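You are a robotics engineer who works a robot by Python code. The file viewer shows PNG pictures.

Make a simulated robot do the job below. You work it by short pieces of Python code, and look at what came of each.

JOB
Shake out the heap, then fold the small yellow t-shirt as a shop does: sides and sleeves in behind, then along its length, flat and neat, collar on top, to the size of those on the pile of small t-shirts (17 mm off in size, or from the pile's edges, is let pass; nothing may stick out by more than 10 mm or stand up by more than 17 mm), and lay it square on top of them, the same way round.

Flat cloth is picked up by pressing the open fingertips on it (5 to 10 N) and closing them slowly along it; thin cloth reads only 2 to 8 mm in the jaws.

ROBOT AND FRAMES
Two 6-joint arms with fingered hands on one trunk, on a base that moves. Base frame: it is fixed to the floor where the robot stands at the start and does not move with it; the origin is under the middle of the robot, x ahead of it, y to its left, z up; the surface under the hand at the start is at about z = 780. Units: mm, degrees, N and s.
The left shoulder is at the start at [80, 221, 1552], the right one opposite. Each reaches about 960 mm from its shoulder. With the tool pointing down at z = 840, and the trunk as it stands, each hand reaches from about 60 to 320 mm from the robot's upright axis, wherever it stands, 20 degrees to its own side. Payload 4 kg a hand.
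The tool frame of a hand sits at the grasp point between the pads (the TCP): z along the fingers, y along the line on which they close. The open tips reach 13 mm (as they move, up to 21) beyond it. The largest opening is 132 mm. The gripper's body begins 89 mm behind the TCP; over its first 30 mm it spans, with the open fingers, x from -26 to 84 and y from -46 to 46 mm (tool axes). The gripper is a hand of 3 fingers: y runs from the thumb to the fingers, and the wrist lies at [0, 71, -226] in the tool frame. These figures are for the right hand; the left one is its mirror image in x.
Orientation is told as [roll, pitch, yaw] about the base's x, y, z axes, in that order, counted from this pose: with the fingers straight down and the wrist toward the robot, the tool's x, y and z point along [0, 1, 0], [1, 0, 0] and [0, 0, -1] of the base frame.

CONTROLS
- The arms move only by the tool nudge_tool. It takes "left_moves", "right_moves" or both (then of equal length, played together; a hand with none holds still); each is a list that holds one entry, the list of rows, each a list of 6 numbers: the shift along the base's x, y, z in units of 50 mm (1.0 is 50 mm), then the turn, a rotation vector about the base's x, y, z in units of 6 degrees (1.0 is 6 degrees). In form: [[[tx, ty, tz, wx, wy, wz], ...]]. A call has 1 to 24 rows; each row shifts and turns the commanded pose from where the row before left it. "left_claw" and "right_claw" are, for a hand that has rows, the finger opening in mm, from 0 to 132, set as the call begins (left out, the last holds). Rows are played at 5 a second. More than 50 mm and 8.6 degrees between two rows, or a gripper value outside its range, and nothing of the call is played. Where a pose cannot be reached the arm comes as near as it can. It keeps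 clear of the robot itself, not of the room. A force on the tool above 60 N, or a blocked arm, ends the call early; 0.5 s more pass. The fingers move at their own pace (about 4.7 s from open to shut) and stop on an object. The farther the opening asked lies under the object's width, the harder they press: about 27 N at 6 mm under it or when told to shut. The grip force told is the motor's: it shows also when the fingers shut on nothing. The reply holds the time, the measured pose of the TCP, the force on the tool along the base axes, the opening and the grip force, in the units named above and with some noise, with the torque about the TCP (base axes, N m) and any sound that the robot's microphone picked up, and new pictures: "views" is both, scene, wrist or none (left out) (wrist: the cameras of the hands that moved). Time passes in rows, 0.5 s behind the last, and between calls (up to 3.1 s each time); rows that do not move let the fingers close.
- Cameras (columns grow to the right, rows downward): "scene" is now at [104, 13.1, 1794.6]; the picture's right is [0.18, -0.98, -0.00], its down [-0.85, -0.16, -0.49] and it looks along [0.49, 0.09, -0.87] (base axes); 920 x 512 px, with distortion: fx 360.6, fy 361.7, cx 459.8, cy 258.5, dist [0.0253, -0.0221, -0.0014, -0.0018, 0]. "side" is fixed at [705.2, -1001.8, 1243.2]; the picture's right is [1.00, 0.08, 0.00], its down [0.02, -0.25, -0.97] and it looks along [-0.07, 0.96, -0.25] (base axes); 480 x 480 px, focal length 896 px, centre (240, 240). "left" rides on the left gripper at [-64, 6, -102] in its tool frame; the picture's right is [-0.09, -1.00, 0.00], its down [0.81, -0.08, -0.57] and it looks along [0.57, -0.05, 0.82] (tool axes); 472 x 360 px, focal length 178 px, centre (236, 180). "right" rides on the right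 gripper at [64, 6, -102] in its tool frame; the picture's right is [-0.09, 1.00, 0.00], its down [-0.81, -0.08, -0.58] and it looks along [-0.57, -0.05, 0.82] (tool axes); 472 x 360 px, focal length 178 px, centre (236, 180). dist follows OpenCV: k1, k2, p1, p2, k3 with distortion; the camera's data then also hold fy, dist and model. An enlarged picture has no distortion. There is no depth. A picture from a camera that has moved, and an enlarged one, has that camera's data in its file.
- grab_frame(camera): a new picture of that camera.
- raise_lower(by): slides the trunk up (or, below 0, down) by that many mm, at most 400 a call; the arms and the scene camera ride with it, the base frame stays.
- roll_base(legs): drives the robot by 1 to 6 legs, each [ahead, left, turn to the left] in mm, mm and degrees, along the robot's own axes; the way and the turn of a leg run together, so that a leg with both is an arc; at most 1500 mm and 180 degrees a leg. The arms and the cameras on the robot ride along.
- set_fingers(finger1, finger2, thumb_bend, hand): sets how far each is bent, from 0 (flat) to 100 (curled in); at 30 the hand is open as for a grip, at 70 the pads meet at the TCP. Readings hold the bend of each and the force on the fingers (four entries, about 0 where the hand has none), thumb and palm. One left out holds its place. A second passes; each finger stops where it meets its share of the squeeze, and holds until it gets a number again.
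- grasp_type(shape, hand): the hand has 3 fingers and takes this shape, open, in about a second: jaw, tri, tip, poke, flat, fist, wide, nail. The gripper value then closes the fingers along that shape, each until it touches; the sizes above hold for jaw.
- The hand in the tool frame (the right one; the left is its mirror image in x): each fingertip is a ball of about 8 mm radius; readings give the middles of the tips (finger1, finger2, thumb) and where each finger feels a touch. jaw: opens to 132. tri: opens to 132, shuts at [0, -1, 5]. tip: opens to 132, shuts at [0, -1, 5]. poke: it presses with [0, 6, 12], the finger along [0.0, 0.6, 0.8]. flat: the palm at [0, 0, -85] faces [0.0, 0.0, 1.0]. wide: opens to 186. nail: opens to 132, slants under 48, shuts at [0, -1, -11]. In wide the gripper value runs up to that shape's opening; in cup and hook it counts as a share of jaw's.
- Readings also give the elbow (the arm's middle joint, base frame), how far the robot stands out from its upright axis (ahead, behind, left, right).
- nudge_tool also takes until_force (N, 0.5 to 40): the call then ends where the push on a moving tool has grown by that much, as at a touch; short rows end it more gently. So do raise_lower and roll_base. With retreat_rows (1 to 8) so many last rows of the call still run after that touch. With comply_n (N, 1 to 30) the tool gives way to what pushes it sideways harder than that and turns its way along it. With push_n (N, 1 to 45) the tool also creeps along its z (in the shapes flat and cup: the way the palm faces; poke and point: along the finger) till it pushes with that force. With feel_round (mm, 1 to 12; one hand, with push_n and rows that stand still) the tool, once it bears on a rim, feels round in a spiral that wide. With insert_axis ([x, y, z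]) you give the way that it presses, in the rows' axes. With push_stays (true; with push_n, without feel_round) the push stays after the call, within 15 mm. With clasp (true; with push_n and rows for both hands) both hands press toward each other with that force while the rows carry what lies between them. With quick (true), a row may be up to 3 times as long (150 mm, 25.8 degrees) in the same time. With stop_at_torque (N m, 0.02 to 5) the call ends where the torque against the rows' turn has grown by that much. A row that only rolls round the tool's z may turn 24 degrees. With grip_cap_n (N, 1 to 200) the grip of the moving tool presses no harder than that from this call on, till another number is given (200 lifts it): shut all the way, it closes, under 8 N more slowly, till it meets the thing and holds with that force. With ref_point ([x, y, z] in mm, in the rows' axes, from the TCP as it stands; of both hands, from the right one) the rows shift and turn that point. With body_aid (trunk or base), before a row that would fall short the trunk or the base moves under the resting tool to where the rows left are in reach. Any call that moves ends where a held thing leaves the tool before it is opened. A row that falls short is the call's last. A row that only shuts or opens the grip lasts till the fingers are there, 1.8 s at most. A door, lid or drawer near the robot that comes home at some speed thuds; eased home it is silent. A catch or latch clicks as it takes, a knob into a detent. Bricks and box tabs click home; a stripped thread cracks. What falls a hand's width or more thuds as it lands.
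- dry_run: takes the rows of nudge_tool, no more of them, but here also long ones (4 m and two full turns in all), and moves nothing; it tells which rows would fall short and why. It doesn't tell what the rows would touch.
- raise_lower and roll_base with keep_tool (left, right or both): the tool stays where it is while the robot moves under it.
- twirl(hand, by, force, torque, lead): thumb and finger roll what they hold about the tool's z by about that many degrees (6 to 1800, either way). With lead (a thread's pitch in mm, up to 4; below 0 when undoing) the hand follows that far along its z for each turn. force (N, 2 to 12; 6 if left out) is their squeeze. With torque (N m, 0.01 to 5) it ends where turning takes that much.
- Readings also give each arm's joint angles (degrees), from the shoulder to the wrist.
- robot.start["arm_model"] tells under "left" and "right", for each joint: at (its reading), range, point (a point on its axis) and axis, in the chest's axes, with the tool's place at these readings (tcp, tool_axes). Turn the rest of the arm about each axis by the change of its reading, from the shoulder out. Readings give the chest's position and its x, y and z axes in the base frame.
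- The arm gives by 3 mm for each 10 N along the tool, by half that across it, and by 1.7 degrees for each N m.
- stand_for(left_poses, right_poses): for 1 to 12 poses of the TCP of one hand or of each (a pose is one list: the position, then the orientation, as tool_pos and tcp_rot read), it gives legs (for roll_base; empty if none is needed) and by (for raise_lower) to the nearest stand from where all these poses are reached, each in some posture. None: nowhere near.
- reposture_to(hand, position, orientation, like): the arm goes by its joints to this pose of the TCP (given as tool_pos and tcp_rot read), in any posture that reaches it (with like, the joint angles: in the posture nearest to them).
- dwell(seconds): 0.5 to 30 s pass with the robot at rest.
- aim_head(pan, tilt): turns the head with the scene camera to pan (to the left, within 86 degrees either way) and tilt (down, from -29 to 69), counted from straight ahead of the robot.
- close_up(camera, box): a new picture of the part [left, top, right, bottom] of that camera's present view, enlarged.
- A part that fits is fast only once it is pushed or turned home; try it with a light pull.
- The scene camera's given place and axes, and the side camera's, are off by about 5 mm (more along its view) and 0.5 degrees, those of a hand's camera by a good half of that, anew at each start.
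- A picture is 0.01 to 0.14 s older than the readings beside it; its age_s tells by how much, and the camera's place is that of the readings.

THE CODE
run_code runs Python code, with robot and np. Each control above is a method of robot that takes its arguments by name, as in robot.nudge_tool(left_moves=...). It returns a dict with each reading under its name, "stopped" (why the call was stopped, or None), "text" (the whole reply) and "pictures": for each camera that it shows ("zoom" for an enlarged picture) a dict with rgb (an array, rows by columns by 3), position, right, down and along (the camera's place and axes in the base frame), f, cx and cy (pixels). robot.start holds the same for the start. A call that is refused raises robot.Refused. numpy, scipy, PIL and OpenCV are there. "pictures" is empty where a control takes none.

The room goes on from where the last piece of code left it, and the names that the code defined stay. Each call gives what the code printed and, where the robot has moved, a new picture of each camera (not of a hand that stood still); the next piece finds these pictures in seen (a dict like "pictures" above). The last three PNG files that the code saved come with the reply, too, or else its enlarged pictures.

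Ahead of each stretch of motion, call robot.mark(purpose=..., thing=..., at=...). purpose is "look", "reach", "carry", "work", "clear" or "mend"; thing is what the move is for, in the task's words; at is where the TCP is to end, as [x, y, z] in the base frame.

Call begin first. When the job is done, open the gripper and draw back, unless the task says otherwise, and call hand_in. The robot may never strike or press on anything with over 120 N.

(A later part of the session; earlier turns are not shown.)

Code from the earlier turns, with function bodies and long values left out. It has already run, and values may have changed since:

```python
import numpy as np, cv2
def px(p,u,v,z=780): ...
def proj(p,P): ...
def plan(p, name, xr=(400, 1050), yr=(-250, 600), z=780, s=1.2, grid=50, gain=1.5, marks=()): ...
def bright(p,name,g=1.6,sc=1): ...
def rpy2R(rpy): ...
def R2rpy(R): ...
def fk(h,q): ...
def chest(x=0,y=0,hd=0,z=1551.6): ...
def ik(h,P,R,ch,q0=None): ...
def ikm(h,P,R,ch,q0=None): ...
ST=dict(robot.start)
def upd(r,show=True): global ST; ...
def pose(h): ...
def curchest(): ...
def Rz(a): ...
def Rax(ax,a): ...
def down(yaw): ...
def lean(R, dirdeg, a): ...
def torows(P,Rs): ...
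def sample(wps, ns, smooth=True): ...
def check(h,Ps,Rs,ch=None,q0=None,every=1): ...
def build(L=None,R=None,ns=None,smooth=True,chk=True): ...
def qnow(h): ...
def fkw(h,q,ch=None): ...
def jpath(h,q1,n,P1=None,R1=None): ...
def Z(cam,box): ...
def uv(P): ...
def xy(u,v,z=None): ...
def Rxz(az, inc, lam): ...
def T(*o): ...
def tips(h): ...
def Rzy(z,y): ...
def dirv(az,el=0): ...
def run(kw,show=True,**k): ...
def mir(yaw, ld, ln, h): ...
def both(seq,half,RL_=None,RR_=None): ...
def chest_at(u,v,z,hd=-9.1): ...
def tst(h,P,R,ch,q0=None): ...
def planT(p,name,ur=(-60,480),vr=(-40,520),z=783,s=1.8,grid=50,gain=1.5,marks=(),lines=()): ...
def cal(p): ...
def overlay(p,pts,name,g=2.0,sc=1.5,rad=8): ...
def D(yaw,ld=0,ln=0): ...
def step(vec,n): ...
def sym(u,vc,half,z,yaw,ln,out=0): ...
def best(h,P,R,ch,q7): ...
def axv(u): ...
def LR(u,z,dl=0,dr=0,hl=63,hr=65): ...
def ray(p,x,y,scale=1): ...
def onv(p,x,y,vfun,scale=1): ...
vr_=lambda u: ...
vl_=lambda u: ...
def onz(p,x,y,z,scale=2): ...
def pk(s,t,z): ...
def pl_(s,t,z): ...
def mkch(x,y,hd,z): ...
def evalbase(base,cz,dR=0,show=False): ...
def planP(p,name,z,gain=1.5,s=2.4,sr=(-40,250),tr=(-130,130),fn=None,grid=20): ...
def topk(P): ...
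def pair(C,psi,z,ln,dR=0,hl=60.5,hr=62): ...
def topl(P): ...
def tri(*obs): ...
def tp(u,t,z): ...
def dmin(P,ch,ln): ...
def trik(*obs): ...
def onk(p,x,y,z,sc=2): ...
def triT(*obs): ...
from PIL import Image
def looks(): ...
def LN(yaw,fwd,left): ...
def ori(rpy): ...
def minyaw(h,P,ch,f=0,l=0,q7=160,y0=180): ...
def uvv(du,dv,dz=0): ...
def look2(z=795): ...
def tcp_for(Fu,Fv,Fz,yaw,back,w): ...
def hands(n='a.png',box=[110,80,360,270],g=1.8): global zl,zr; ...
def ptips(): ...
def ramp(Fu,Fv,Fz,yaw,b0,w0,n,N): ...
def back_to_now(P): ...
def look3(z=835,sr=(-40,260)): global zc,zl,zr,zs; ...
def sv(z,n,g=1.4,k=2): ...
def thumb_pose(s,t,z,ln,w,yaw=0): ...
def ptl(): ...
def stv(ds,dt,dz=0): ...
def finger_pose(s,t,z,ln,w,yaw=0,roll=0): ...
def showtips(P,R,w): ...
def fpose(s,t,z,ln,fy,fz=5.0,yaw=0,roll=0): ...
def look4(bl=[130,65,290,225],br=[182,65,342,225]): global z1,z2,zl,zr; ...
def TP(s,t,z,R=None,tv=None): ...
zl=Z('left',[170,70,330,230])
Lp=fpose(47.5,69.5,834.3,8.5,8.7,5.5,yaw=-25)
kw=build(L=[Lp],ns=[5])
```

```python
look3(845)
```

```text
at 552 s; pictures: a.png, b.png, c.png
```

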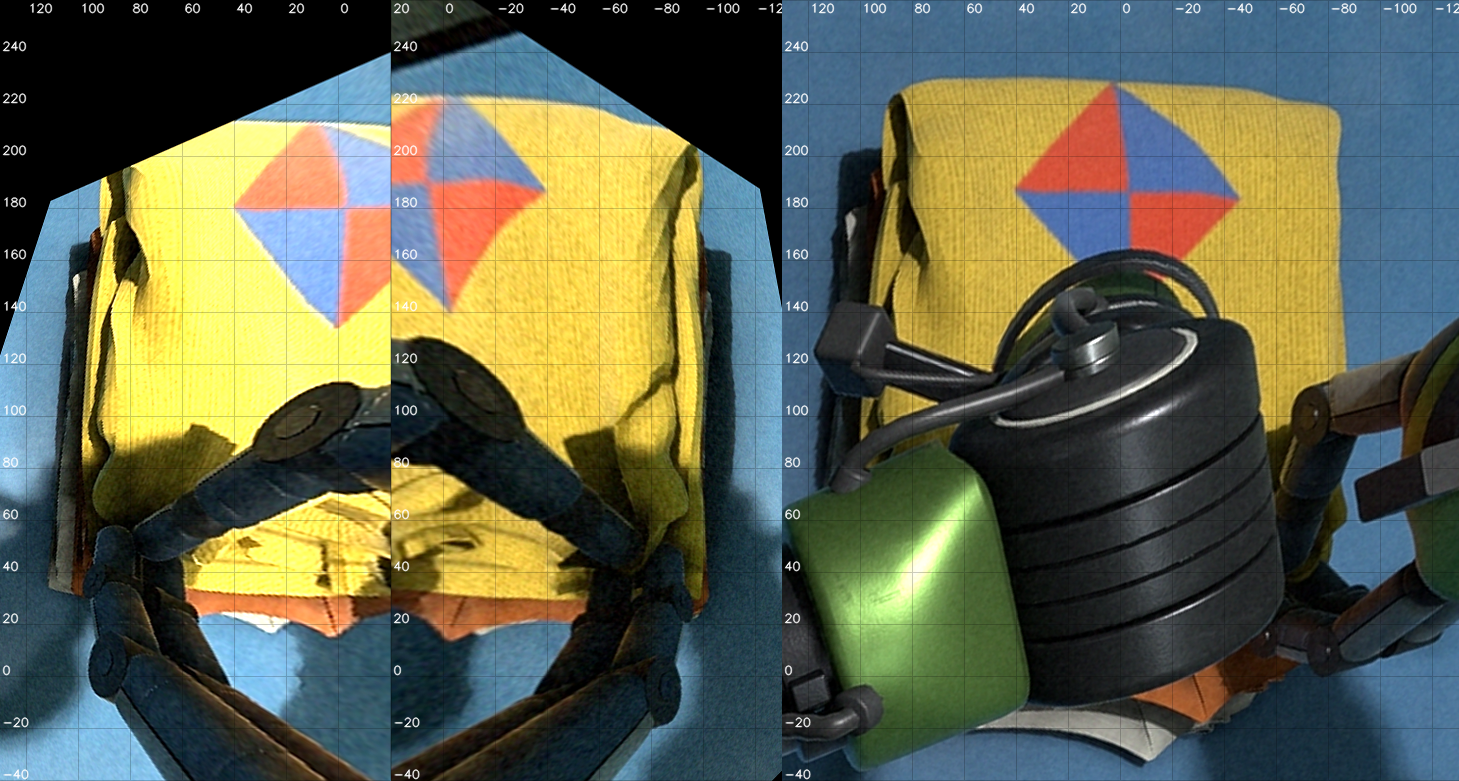

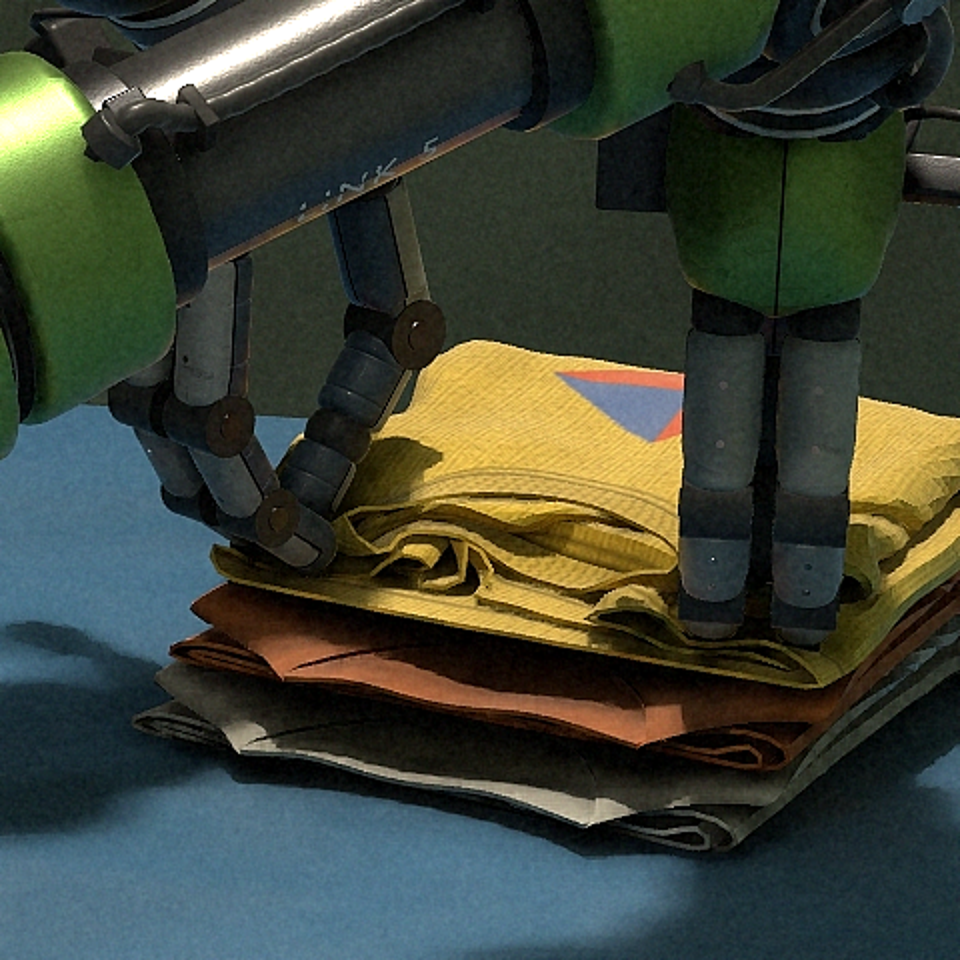

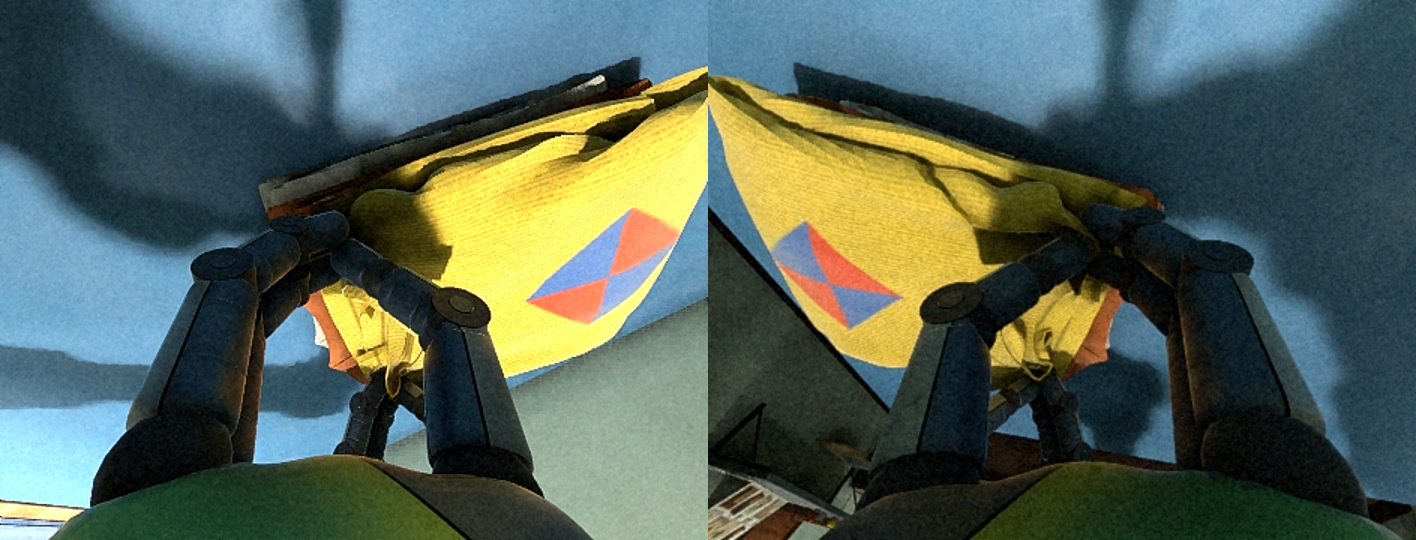

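```python
robot.mark(purpose='work',thing='top half of the yellow t-shirt',at=[float(x) for x in pose('right')[0]+stv(-25,0,8)])
rows=step(stv(0,0,8),2)+step(stv(-6,0,8),2)
r=upd(robot.nudge_tool(left_moves=[rows],right_moves=[rows])); ptl(); look4([170,70,330,230],[142,70,302,230])
```

```text
t 553.5 stopped None base [291.7, 108.1, 29.1] chest z 1321.3
  left [792.5, 328.3, 856.9] [0.1, 8.4, -141.7] F [-0.2, -0.7, -0.9] w 0.7 g 0.0 q [-38.4, 14.7, 0.0, 99.0, -34.3, -78.6, -136.1]
  right [907.9, 268.3, 858.4] [-0.1, 11.4, -99.1] F [0.3, 0.8, -0.4] w 3.2 g 0.0 q [3.2, 15.3, 0.0, 97.5, 40.6, -80.2, 129.9]
left [[46.5, 80.0, 849.4], [37.0, 58.9, 849.7], [48.5, 66.6, 857.0]] [0.1, 0.1, 0.1, 0.0, 0.1, 0.1]
right [[39.6, -79.1, 850.1], [32.1, -56.1, 849.9], [45.5, -64.3, 859.9]] [0.1, 0.0, 0.0, 0.0, 0.0, 0.0]
at 554 s; pictures: scene, right, left, side, a.png, b.png
```

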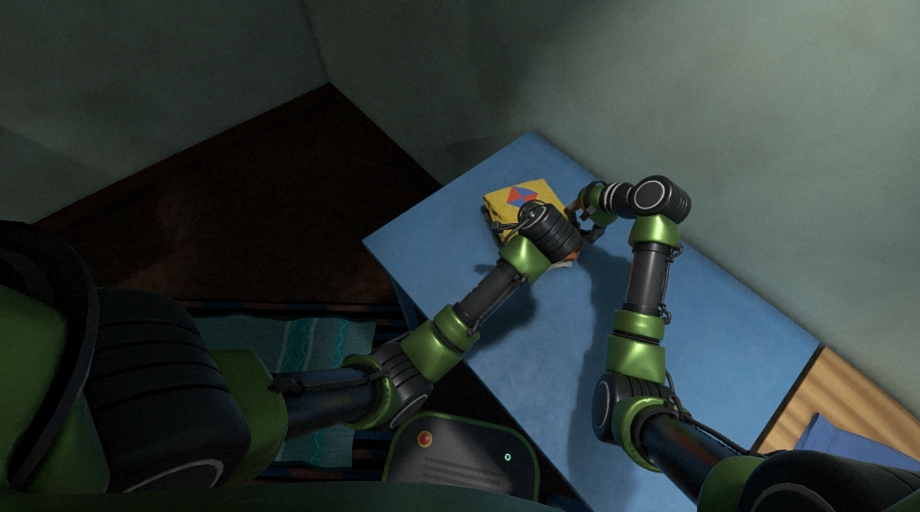

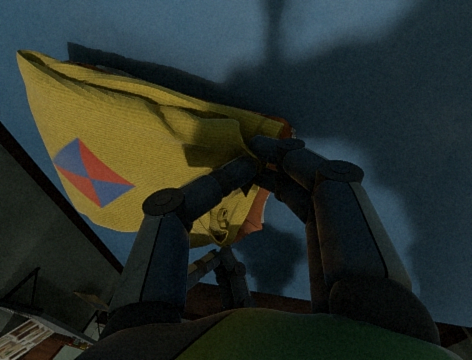

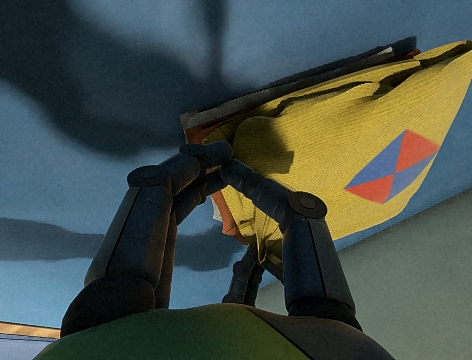

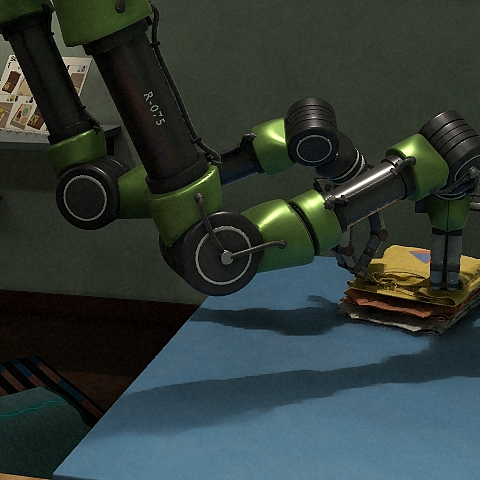

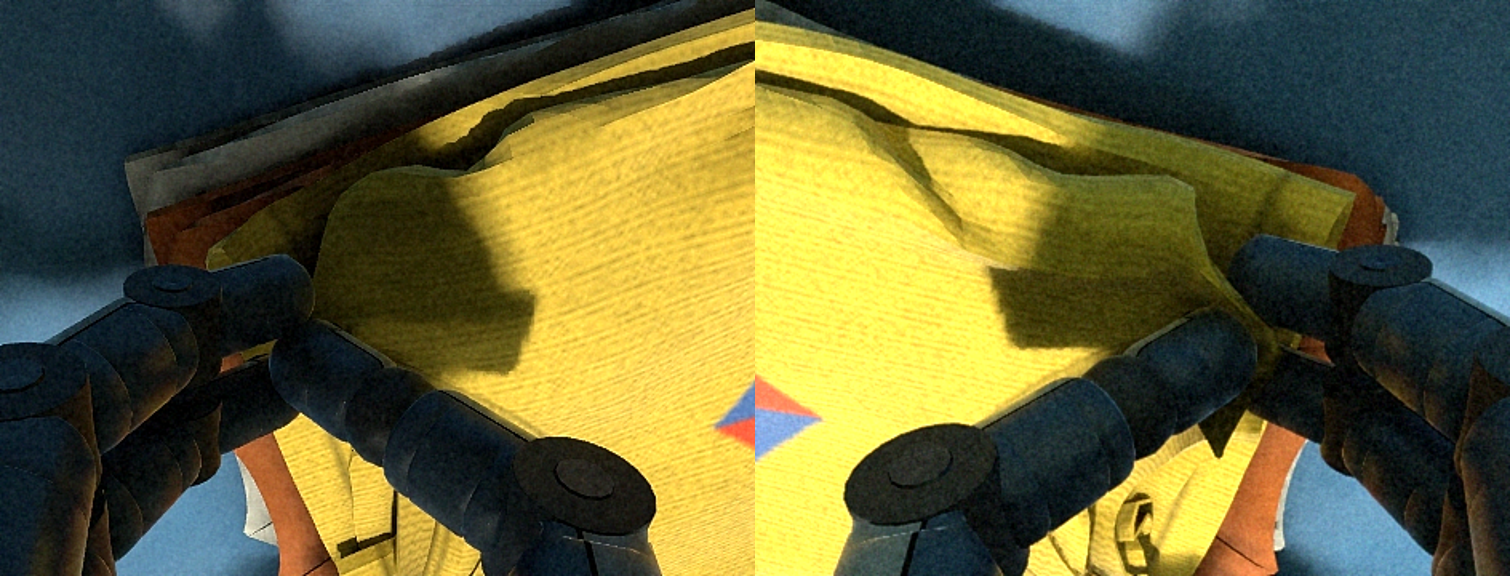

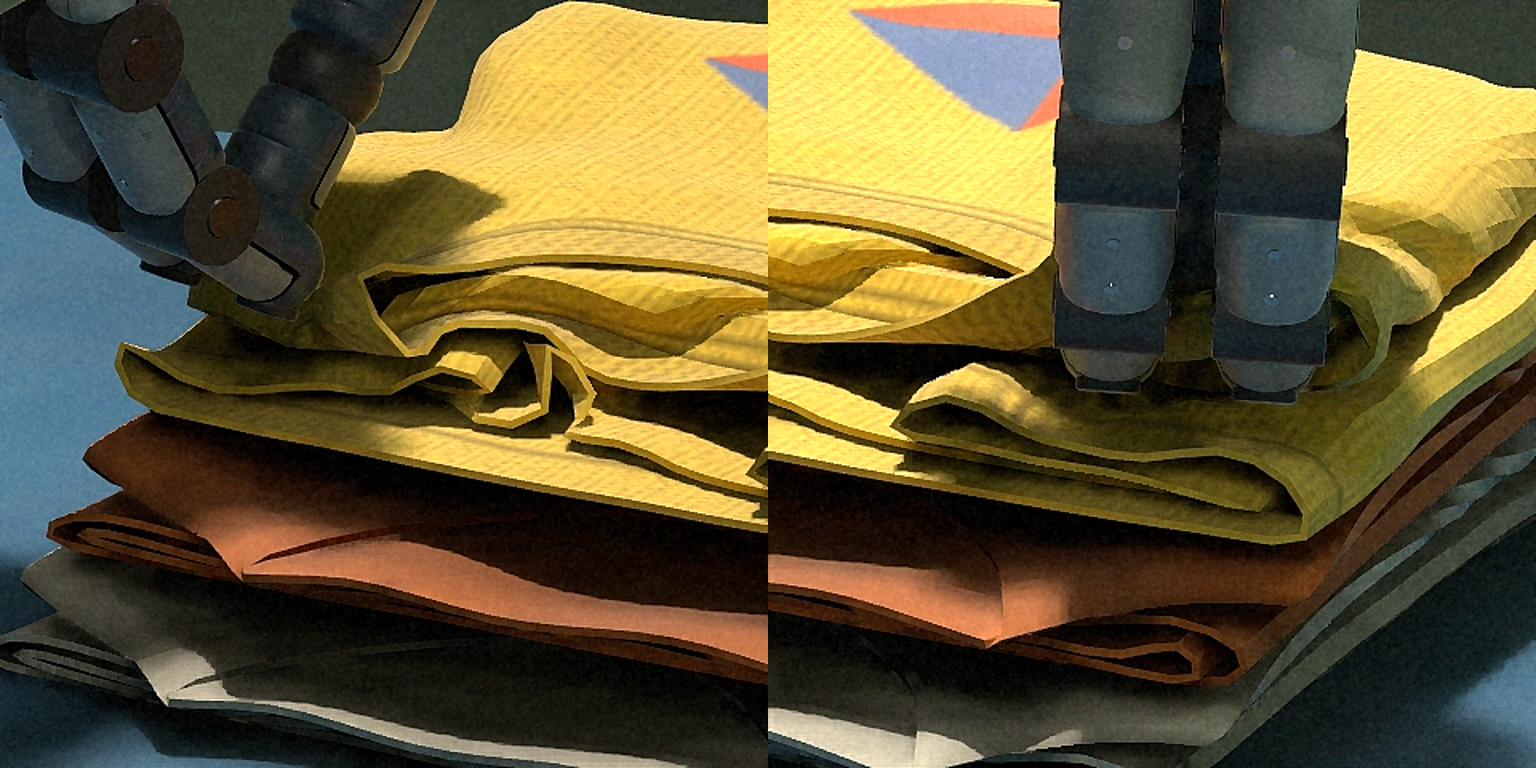

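```python
zl=Z('left',[170,70,330,230]); a=planP(zl,'c.png',842,gain=2.4,s=6,sr=(10,140),tr=(10,110),fn=pl_,grid=10)
Lq=fpose(60,67,866,0,24,5,yaw=-22); print(showtips(*Lq,32))
robot.mark(purpose='mend',thing='left shoulder of the yellow t-shirt',at=[float(x) for x in fpose(60,67,839,0,24,5,yaw=-22)[0]])
PL,RL=pose('left')
kw=build(L=[(PL+stv(2,0,10),RL),Lq],ns=[2,4]); r=run(kw,left_claw=32); ptl(); look4([170,70,330,230],[142,70,302,230])
zl=Z('left',[170,70,330,230]); a=planP(zl,'c.png',842,gain=2.4,s=6,sr=(10,140),tr=(10,110),fn=pl_,grid=10); print(topl(np.array(zl['position'])))
```

```text
[[55.5, 55.9, 866.0], [64.5, 78.1, 866.0], [104.5, 49.0, 867.0]]
left rows 6 max step 12 mm 2.2 deg ikerr 0.0 qend [ -32.   23.   91.  -27.  -84. -140.]
t 555.2 stopped None base [291.7, 108.1, 29.1] chest z 1321.3
  left [815.0, 353.5, 870.5] [-0.1, 0.0, -138.8] F [0.2, -0.8, -1.3] w 31.3 g 0.2 q [-32.8, 22.6, 0.0, 92.1, -27.3, -84.5, -139.8]
  right [907.9, 268.6, 858.8] [-0.1, 11.3, -99.1] F [0.4, 0.5, -0.2] w 3.2 g 0.0 q [3.2, 15.3, 0.0, 97.7, 40.6, -80.3, 129.9]
left [[64.4, 77.1, 866.3], [56.1, 54.7, 865.8], [104.7, 48.6, 866.8]] [0.1, 0.1, 0.0, 0.0, 0.0, 0.0]
right [[39.9, -78.9, 850.5], [32.4, -55.9, 850.3], [45.8, -64.2, 860.3]] [0.0, 0.0, 0.0, 0.0, 0.0, 0.0]
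[100.1 119.2 972.8]
at 555 s; pictures: scene, left, side, a.png, b.png, c.png
```

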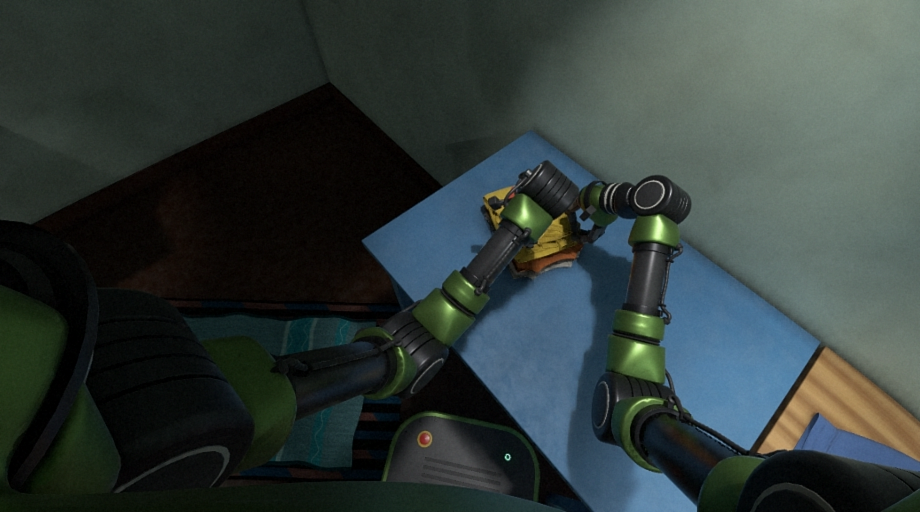

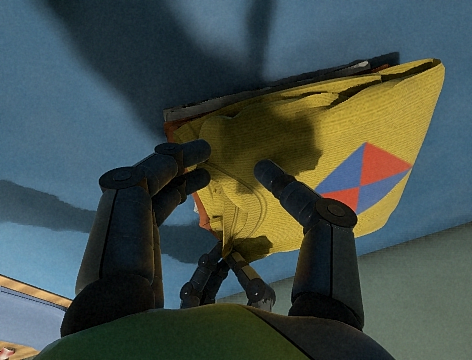

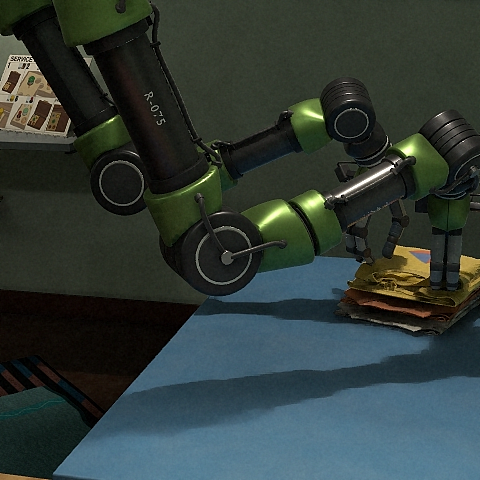

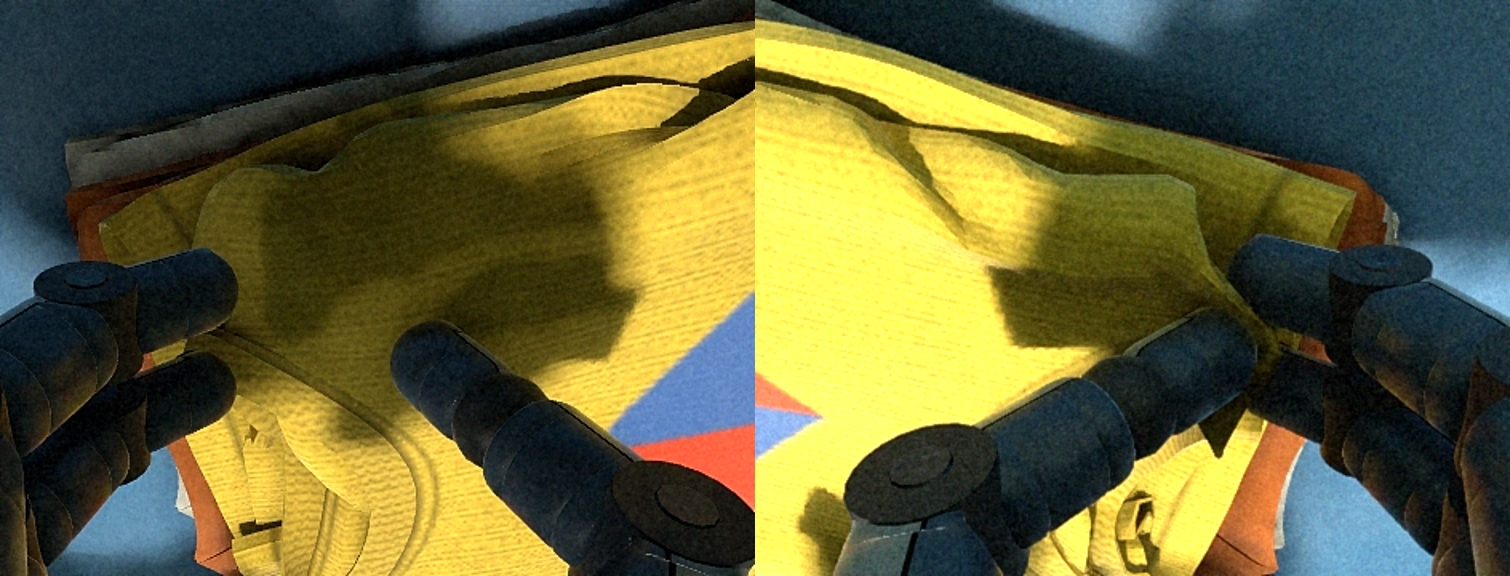

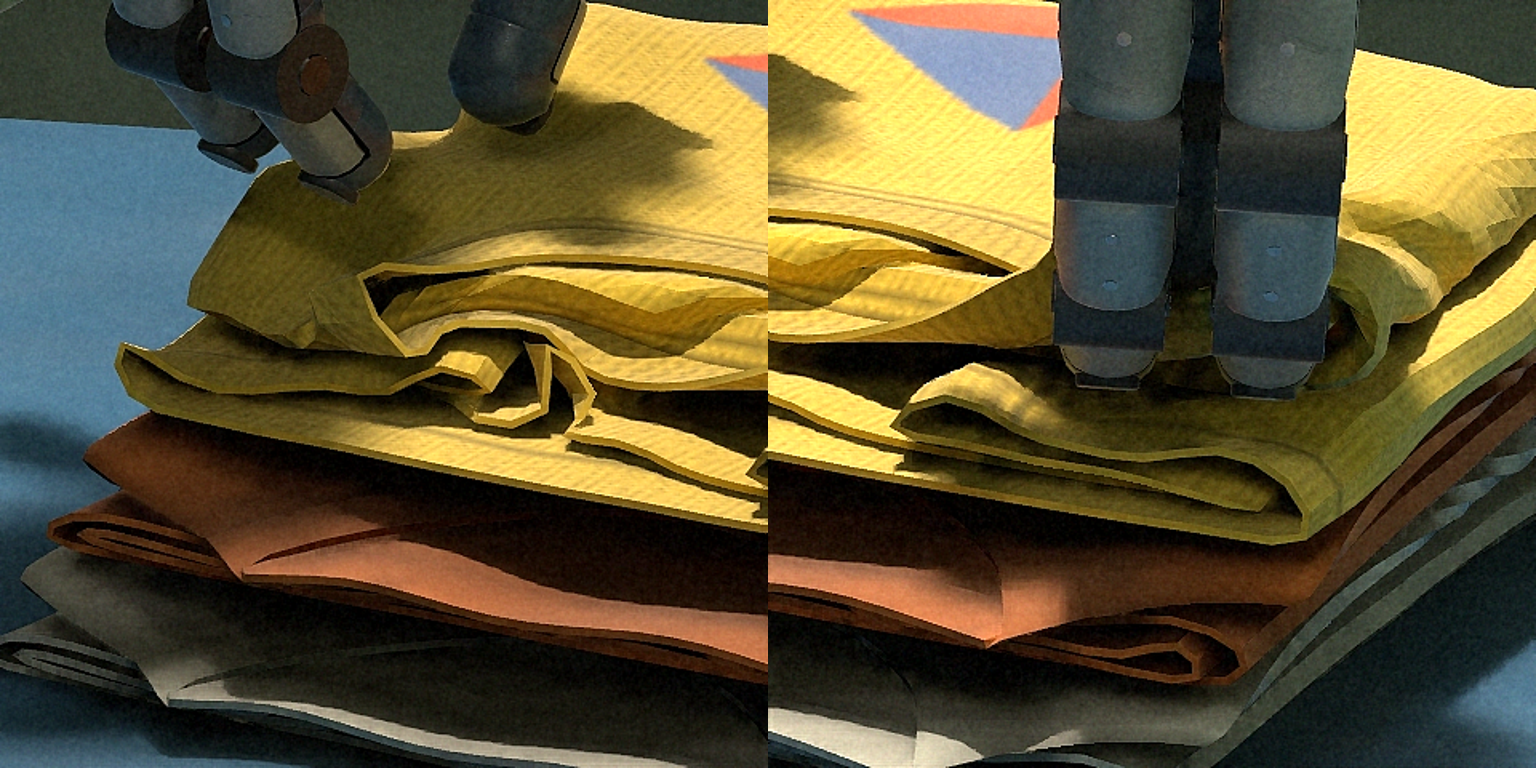

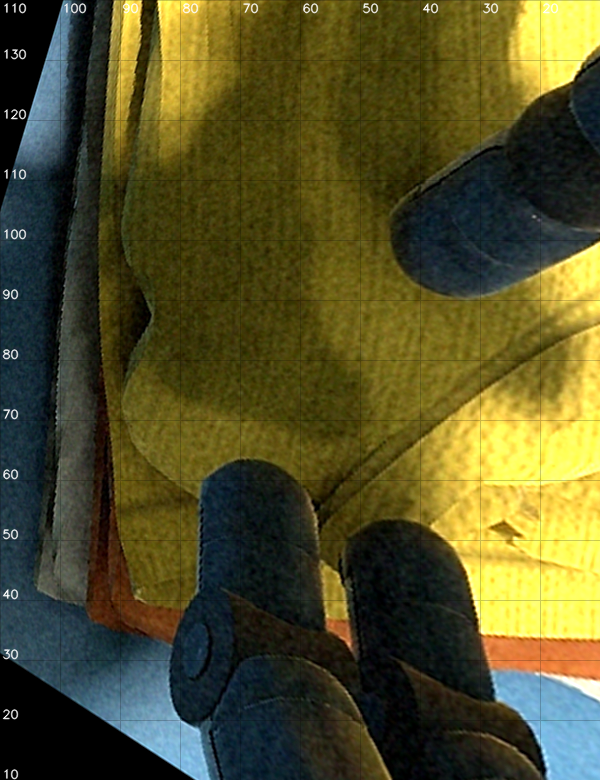

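```python
r=upd(robot.nudge_tool(left_moves=[step(stv(-2,2,-20),3)+step(stv(0,0,-8.5),3)+[[0.]*6]*2])); print(ST.get('left_mean force')); ptl(); look4([150,70,310,230],[142,70,302,230])
```

```text
t 557.3 stopped None base [291.7, 108.1, 29.1] chest z 1321.4
  left [812.2, 353.1, 845.0] [0.0, 0.3, -138.8] F [0.4, -0.5, 4.4] w 30.4 g 0.0 q [-32.9, 20.9, 0.0, 90.0, -27.7, -81.0, -137.9]
  right [907.6, 268.5, 858.8] [-0.1, 11.3, -99.1] F [0.1, 0.6, -0.4] w 3.2 g 0.0 q [3.2, 15.3, 0.0, 97.6, 40.6, -80.3, 129.9]
[0.47, -0.44, 3.75]
left [[62.8, 79.4, 840.7], [54.5, 57.0, 840.2], [103.1, 50.9, 841.4]] [0.0, 0.1, 0.1, 0.0, 0.1, 0.0]
right [[39.7, -78.7, 850.5], [32.2, -55.7, 850.3], [45.5, -63.9, 860.3]] [0.0, 0.1, 0.1, 0.0, 0.0, 0.0]
at 557 s; pictures: scene, left, side, a.png, b.png
```

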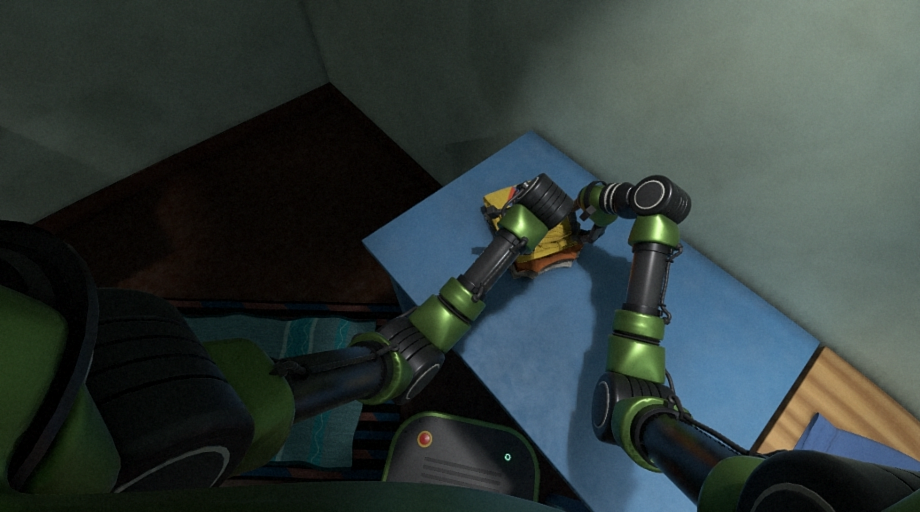

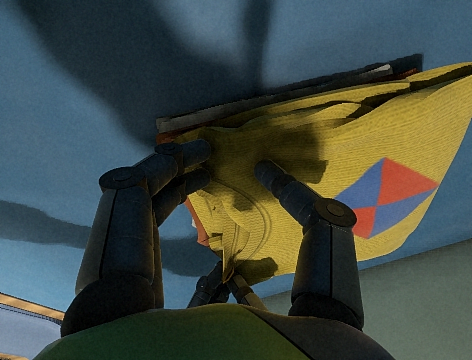

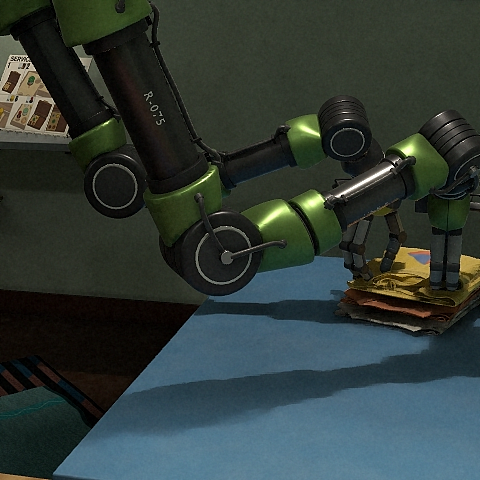

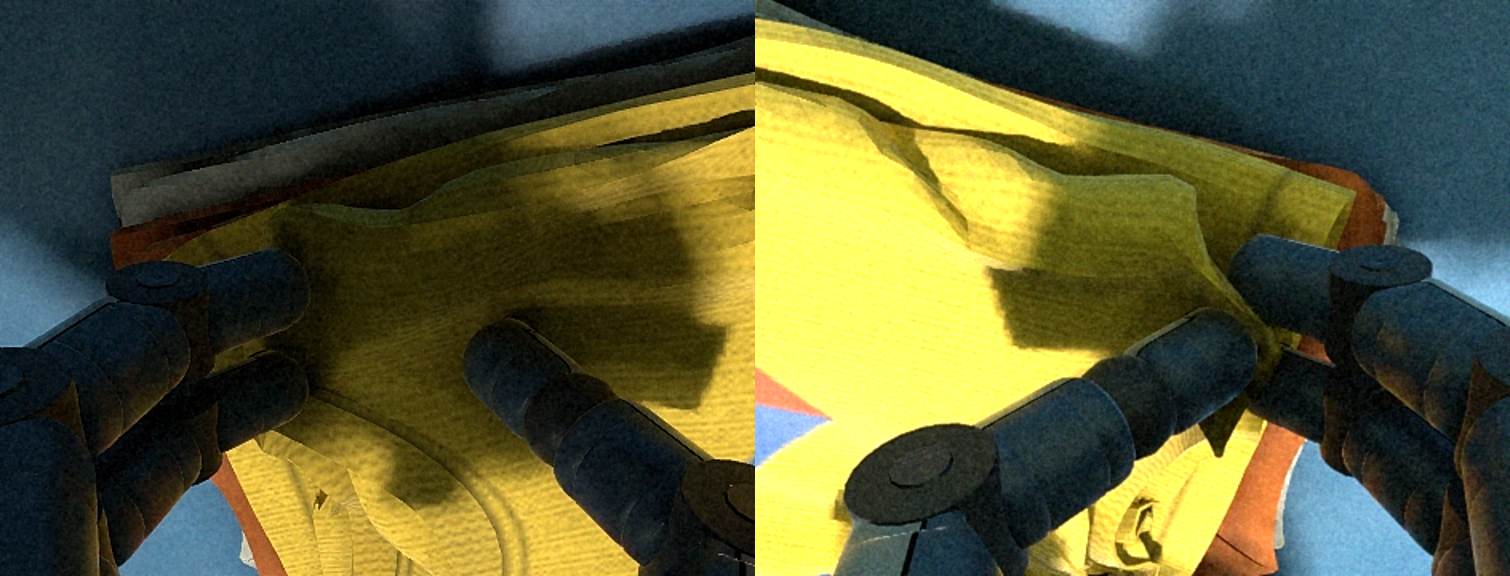

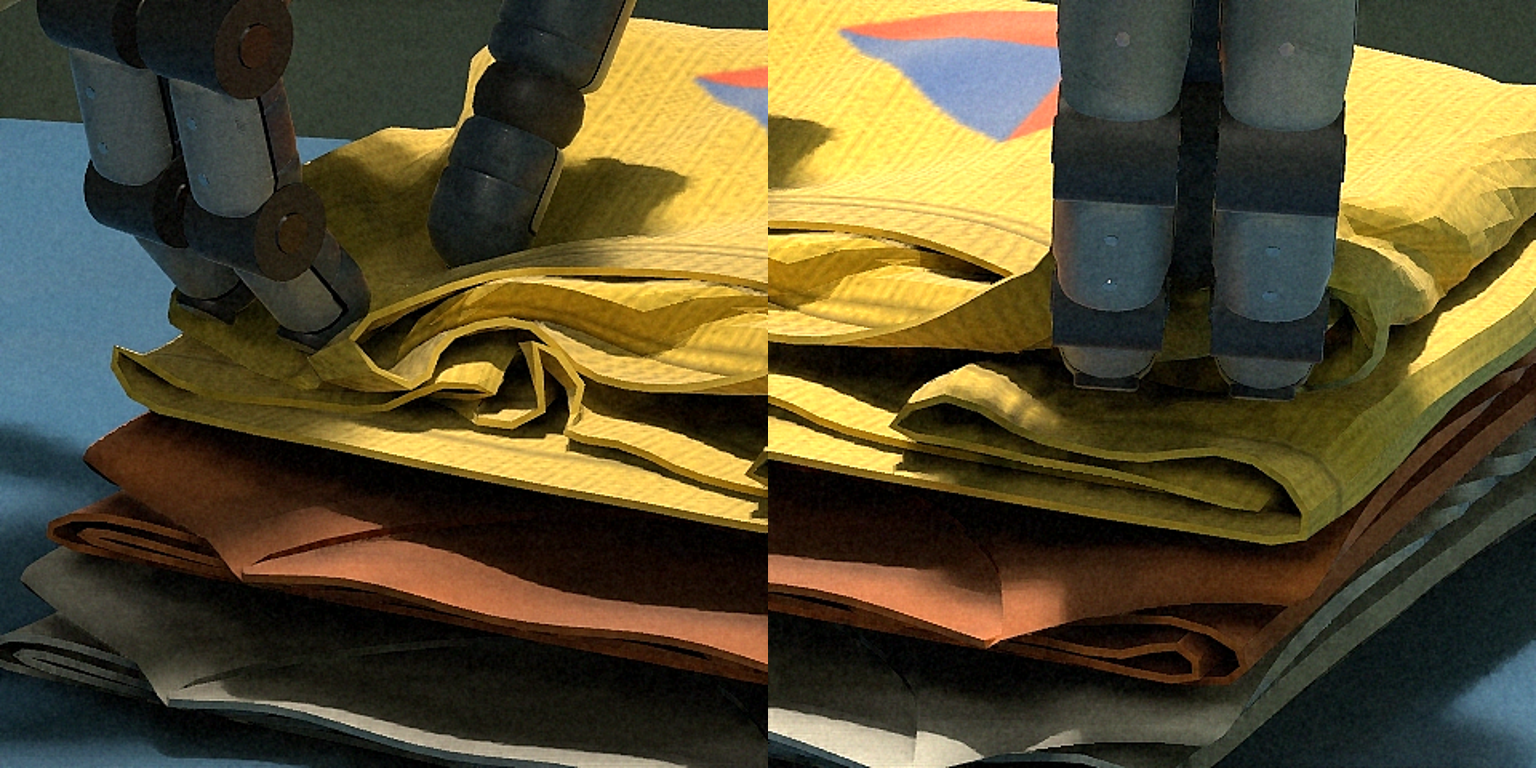

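```python
rows=step(stv(-5,2,0),4)+step(stv(-2,1,1.5),2)+[[0.]*6]*3
r=upd(robot.nudge_tool(left_moves=[rows],left_claw=0)); ptl(); look4([150,70,310,230],[142,70,302,230])
```

```text
t 559.4 stopped None base [291.7, 108.1, 29.1] chest z 1321.3
  left [806.2, 347.5, 845.0] [-0.1, 0.1, -138.8] F [-0.4, -0.1, 1.3] w 4.4 g 27.0 q [-33.6, 20.2, 0.0, 91.2, -27.9, -81.9, -137.6]
  right [907.7, 268.5, 858.9] [-0.1, 11.3, -99.1] F [0.1, 0.4, -0.5] w 3.2 g 0.0 q [3.2, 15.3, 0.0, 97.6, 40.6, -80.3, 129.9]
left [[78.8, 73.1, 842.2], [70.5, 50.0, 841.6], [85.9, 57.1, 843.7]] [0.2, 0.0, 0.1, 0.1, 0.0, 0.1]
right [[39.7, -78.8, 850.6], [32.2, -55.8, 850.4], [45.6, -64.0, 860.4]] [0.0, 0.0, 0.0, 0.1, 0.0, 0.0]
at 559 s; pictures: scene, left, side, a.png, b.png
```

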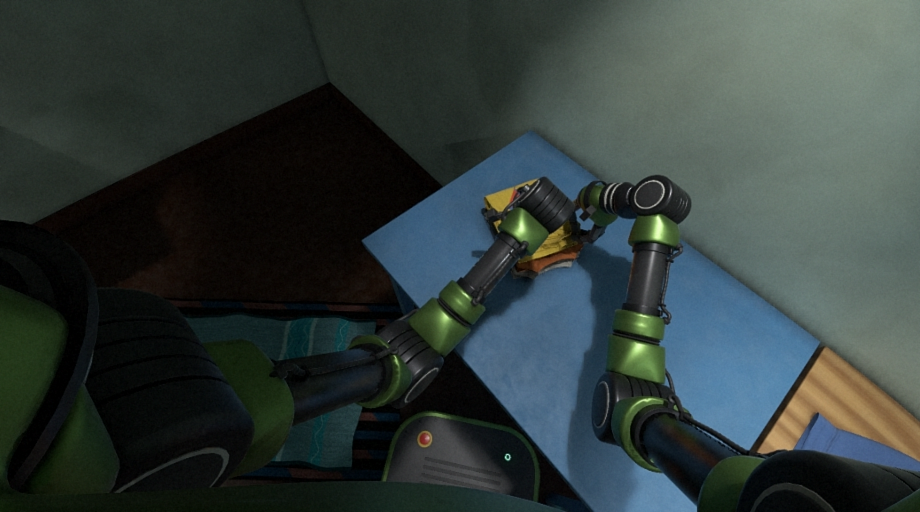

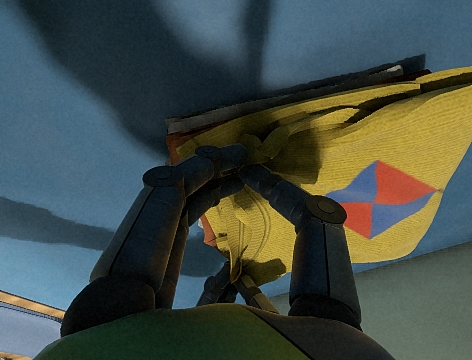

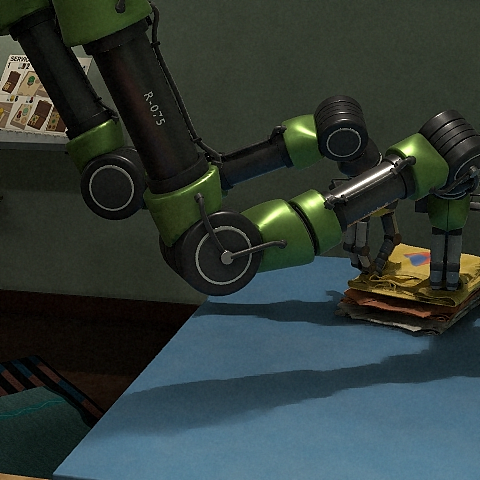

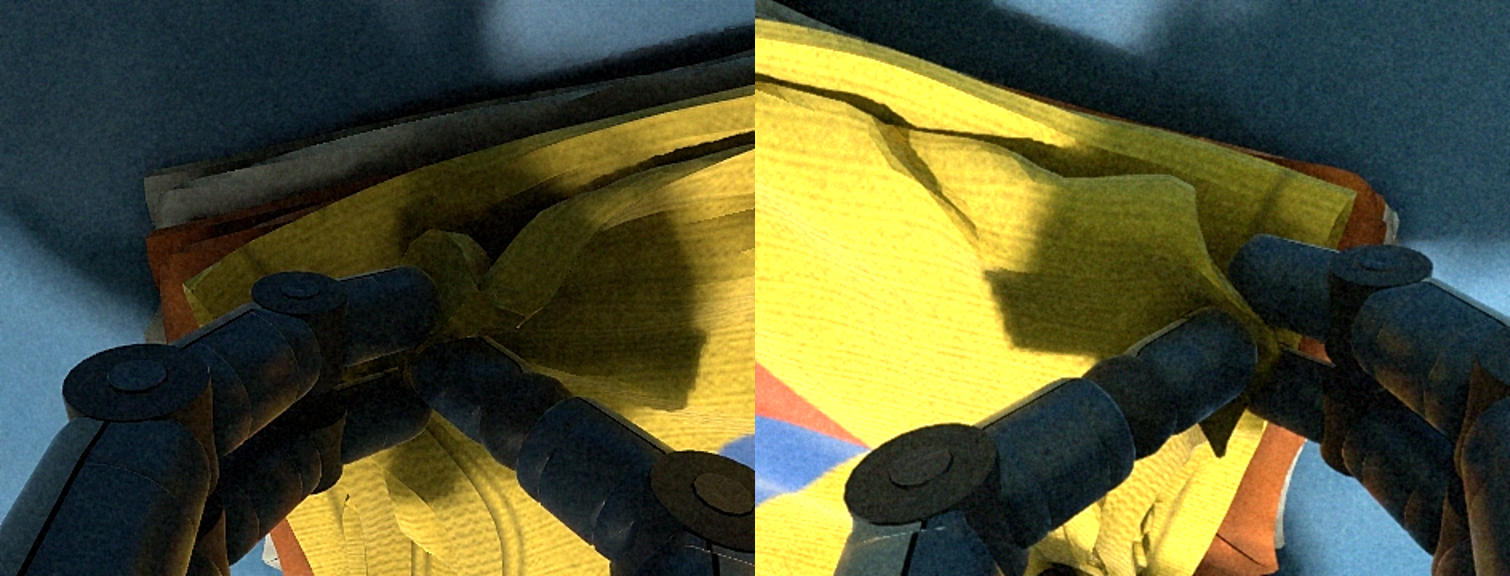

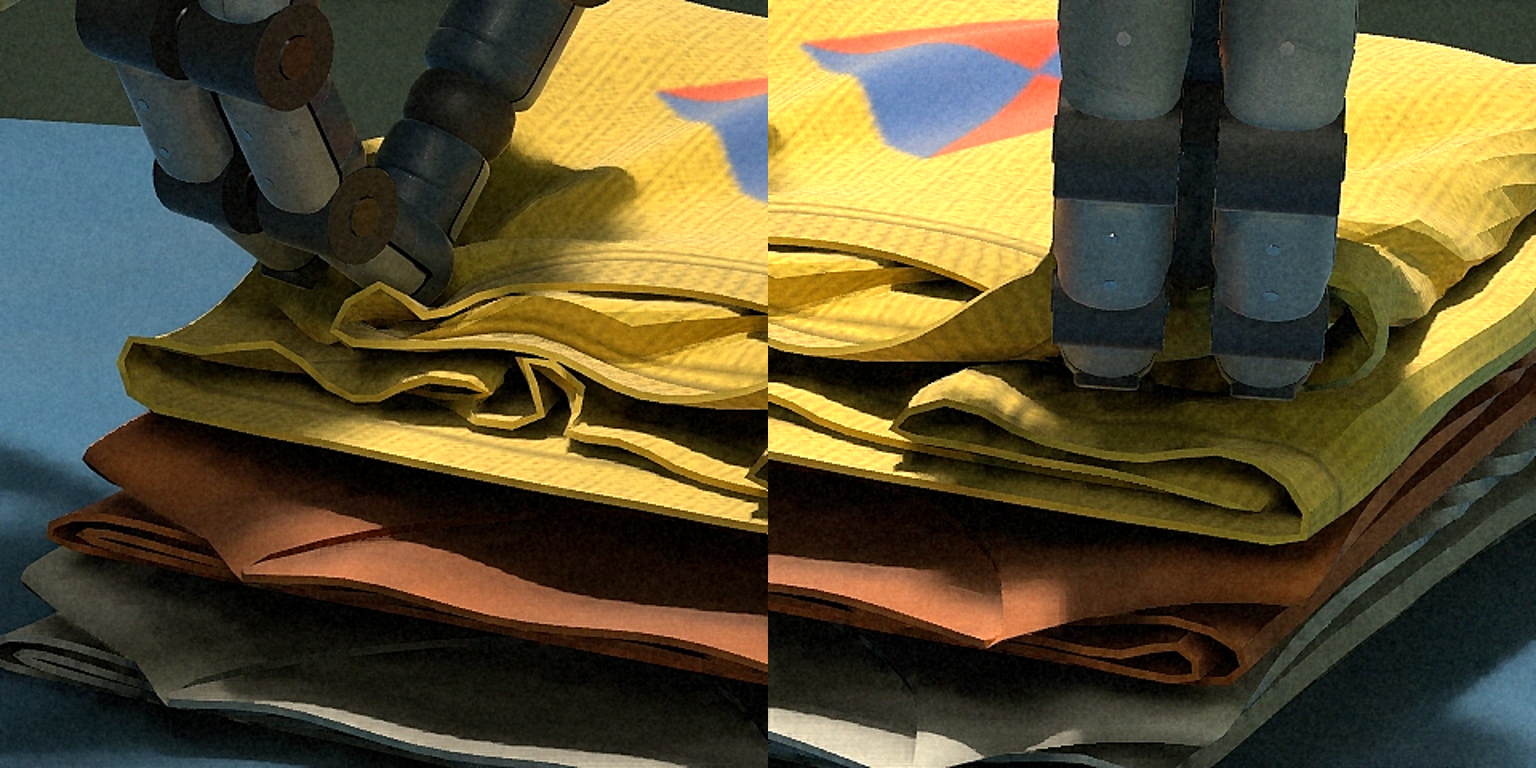

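```python
robot.mark(purpose='work',thing='top half of the yellow t-shirt',at=[float(x) for x in pose('left')[0]+stv(-30,0,10)])
rows=step(stv(0,0,8),2)+step(stv(-8,0,8),2)
r=upd(robot.nudge_tool(left_moves=[rows])); ptl(); look3(845)
z1=Z('side',[335,245,415,325]); z2=Z('side',[400,250,480,330]); Image.fromarray(np.hstack([sv(z1,None,1.8,1.6),sv(z2,None,2.0,1.6)])).save('b.png')
```

```text
t 560.7 stopped None base [291.7, 108.1, 29.1] chest z 1321.3
  left [803.0, 340.5, 859.9] [-0.1, 0.1, -138.8] F [0.5, -0.1, -1.0] w 4.1 g 27.2 q [-34.4, 20.4, 0.0, 93.4, -28.1, -84.5, -138.1]
  right [907.8, 268.5, 858.8] [-0.1, 11.3, -99.1] F [0.1, 0.3, -0.1] w 3.2 g 0.1 q [3.2, 15.3, 0.0, 97.7, 40.6, -80.3, 129.9]
left [[71.8, 73.0, 856.8], [64.1, 49.9, 857.8], [78.2, 56.8, 858.6]] [0.0, 0.0, 0.0, 0.0, 0.1, 0.0]
right [[39.8, -78.9, 850.5], [32.2, -55.9, 850.3], [45.6, -64.1, 860.3]] [0.1, 0.0, 0.0, 0.0, 0.1, 0.0]
at 562 s; pictures: scene, left, side, a.png, c.png, b.png
```

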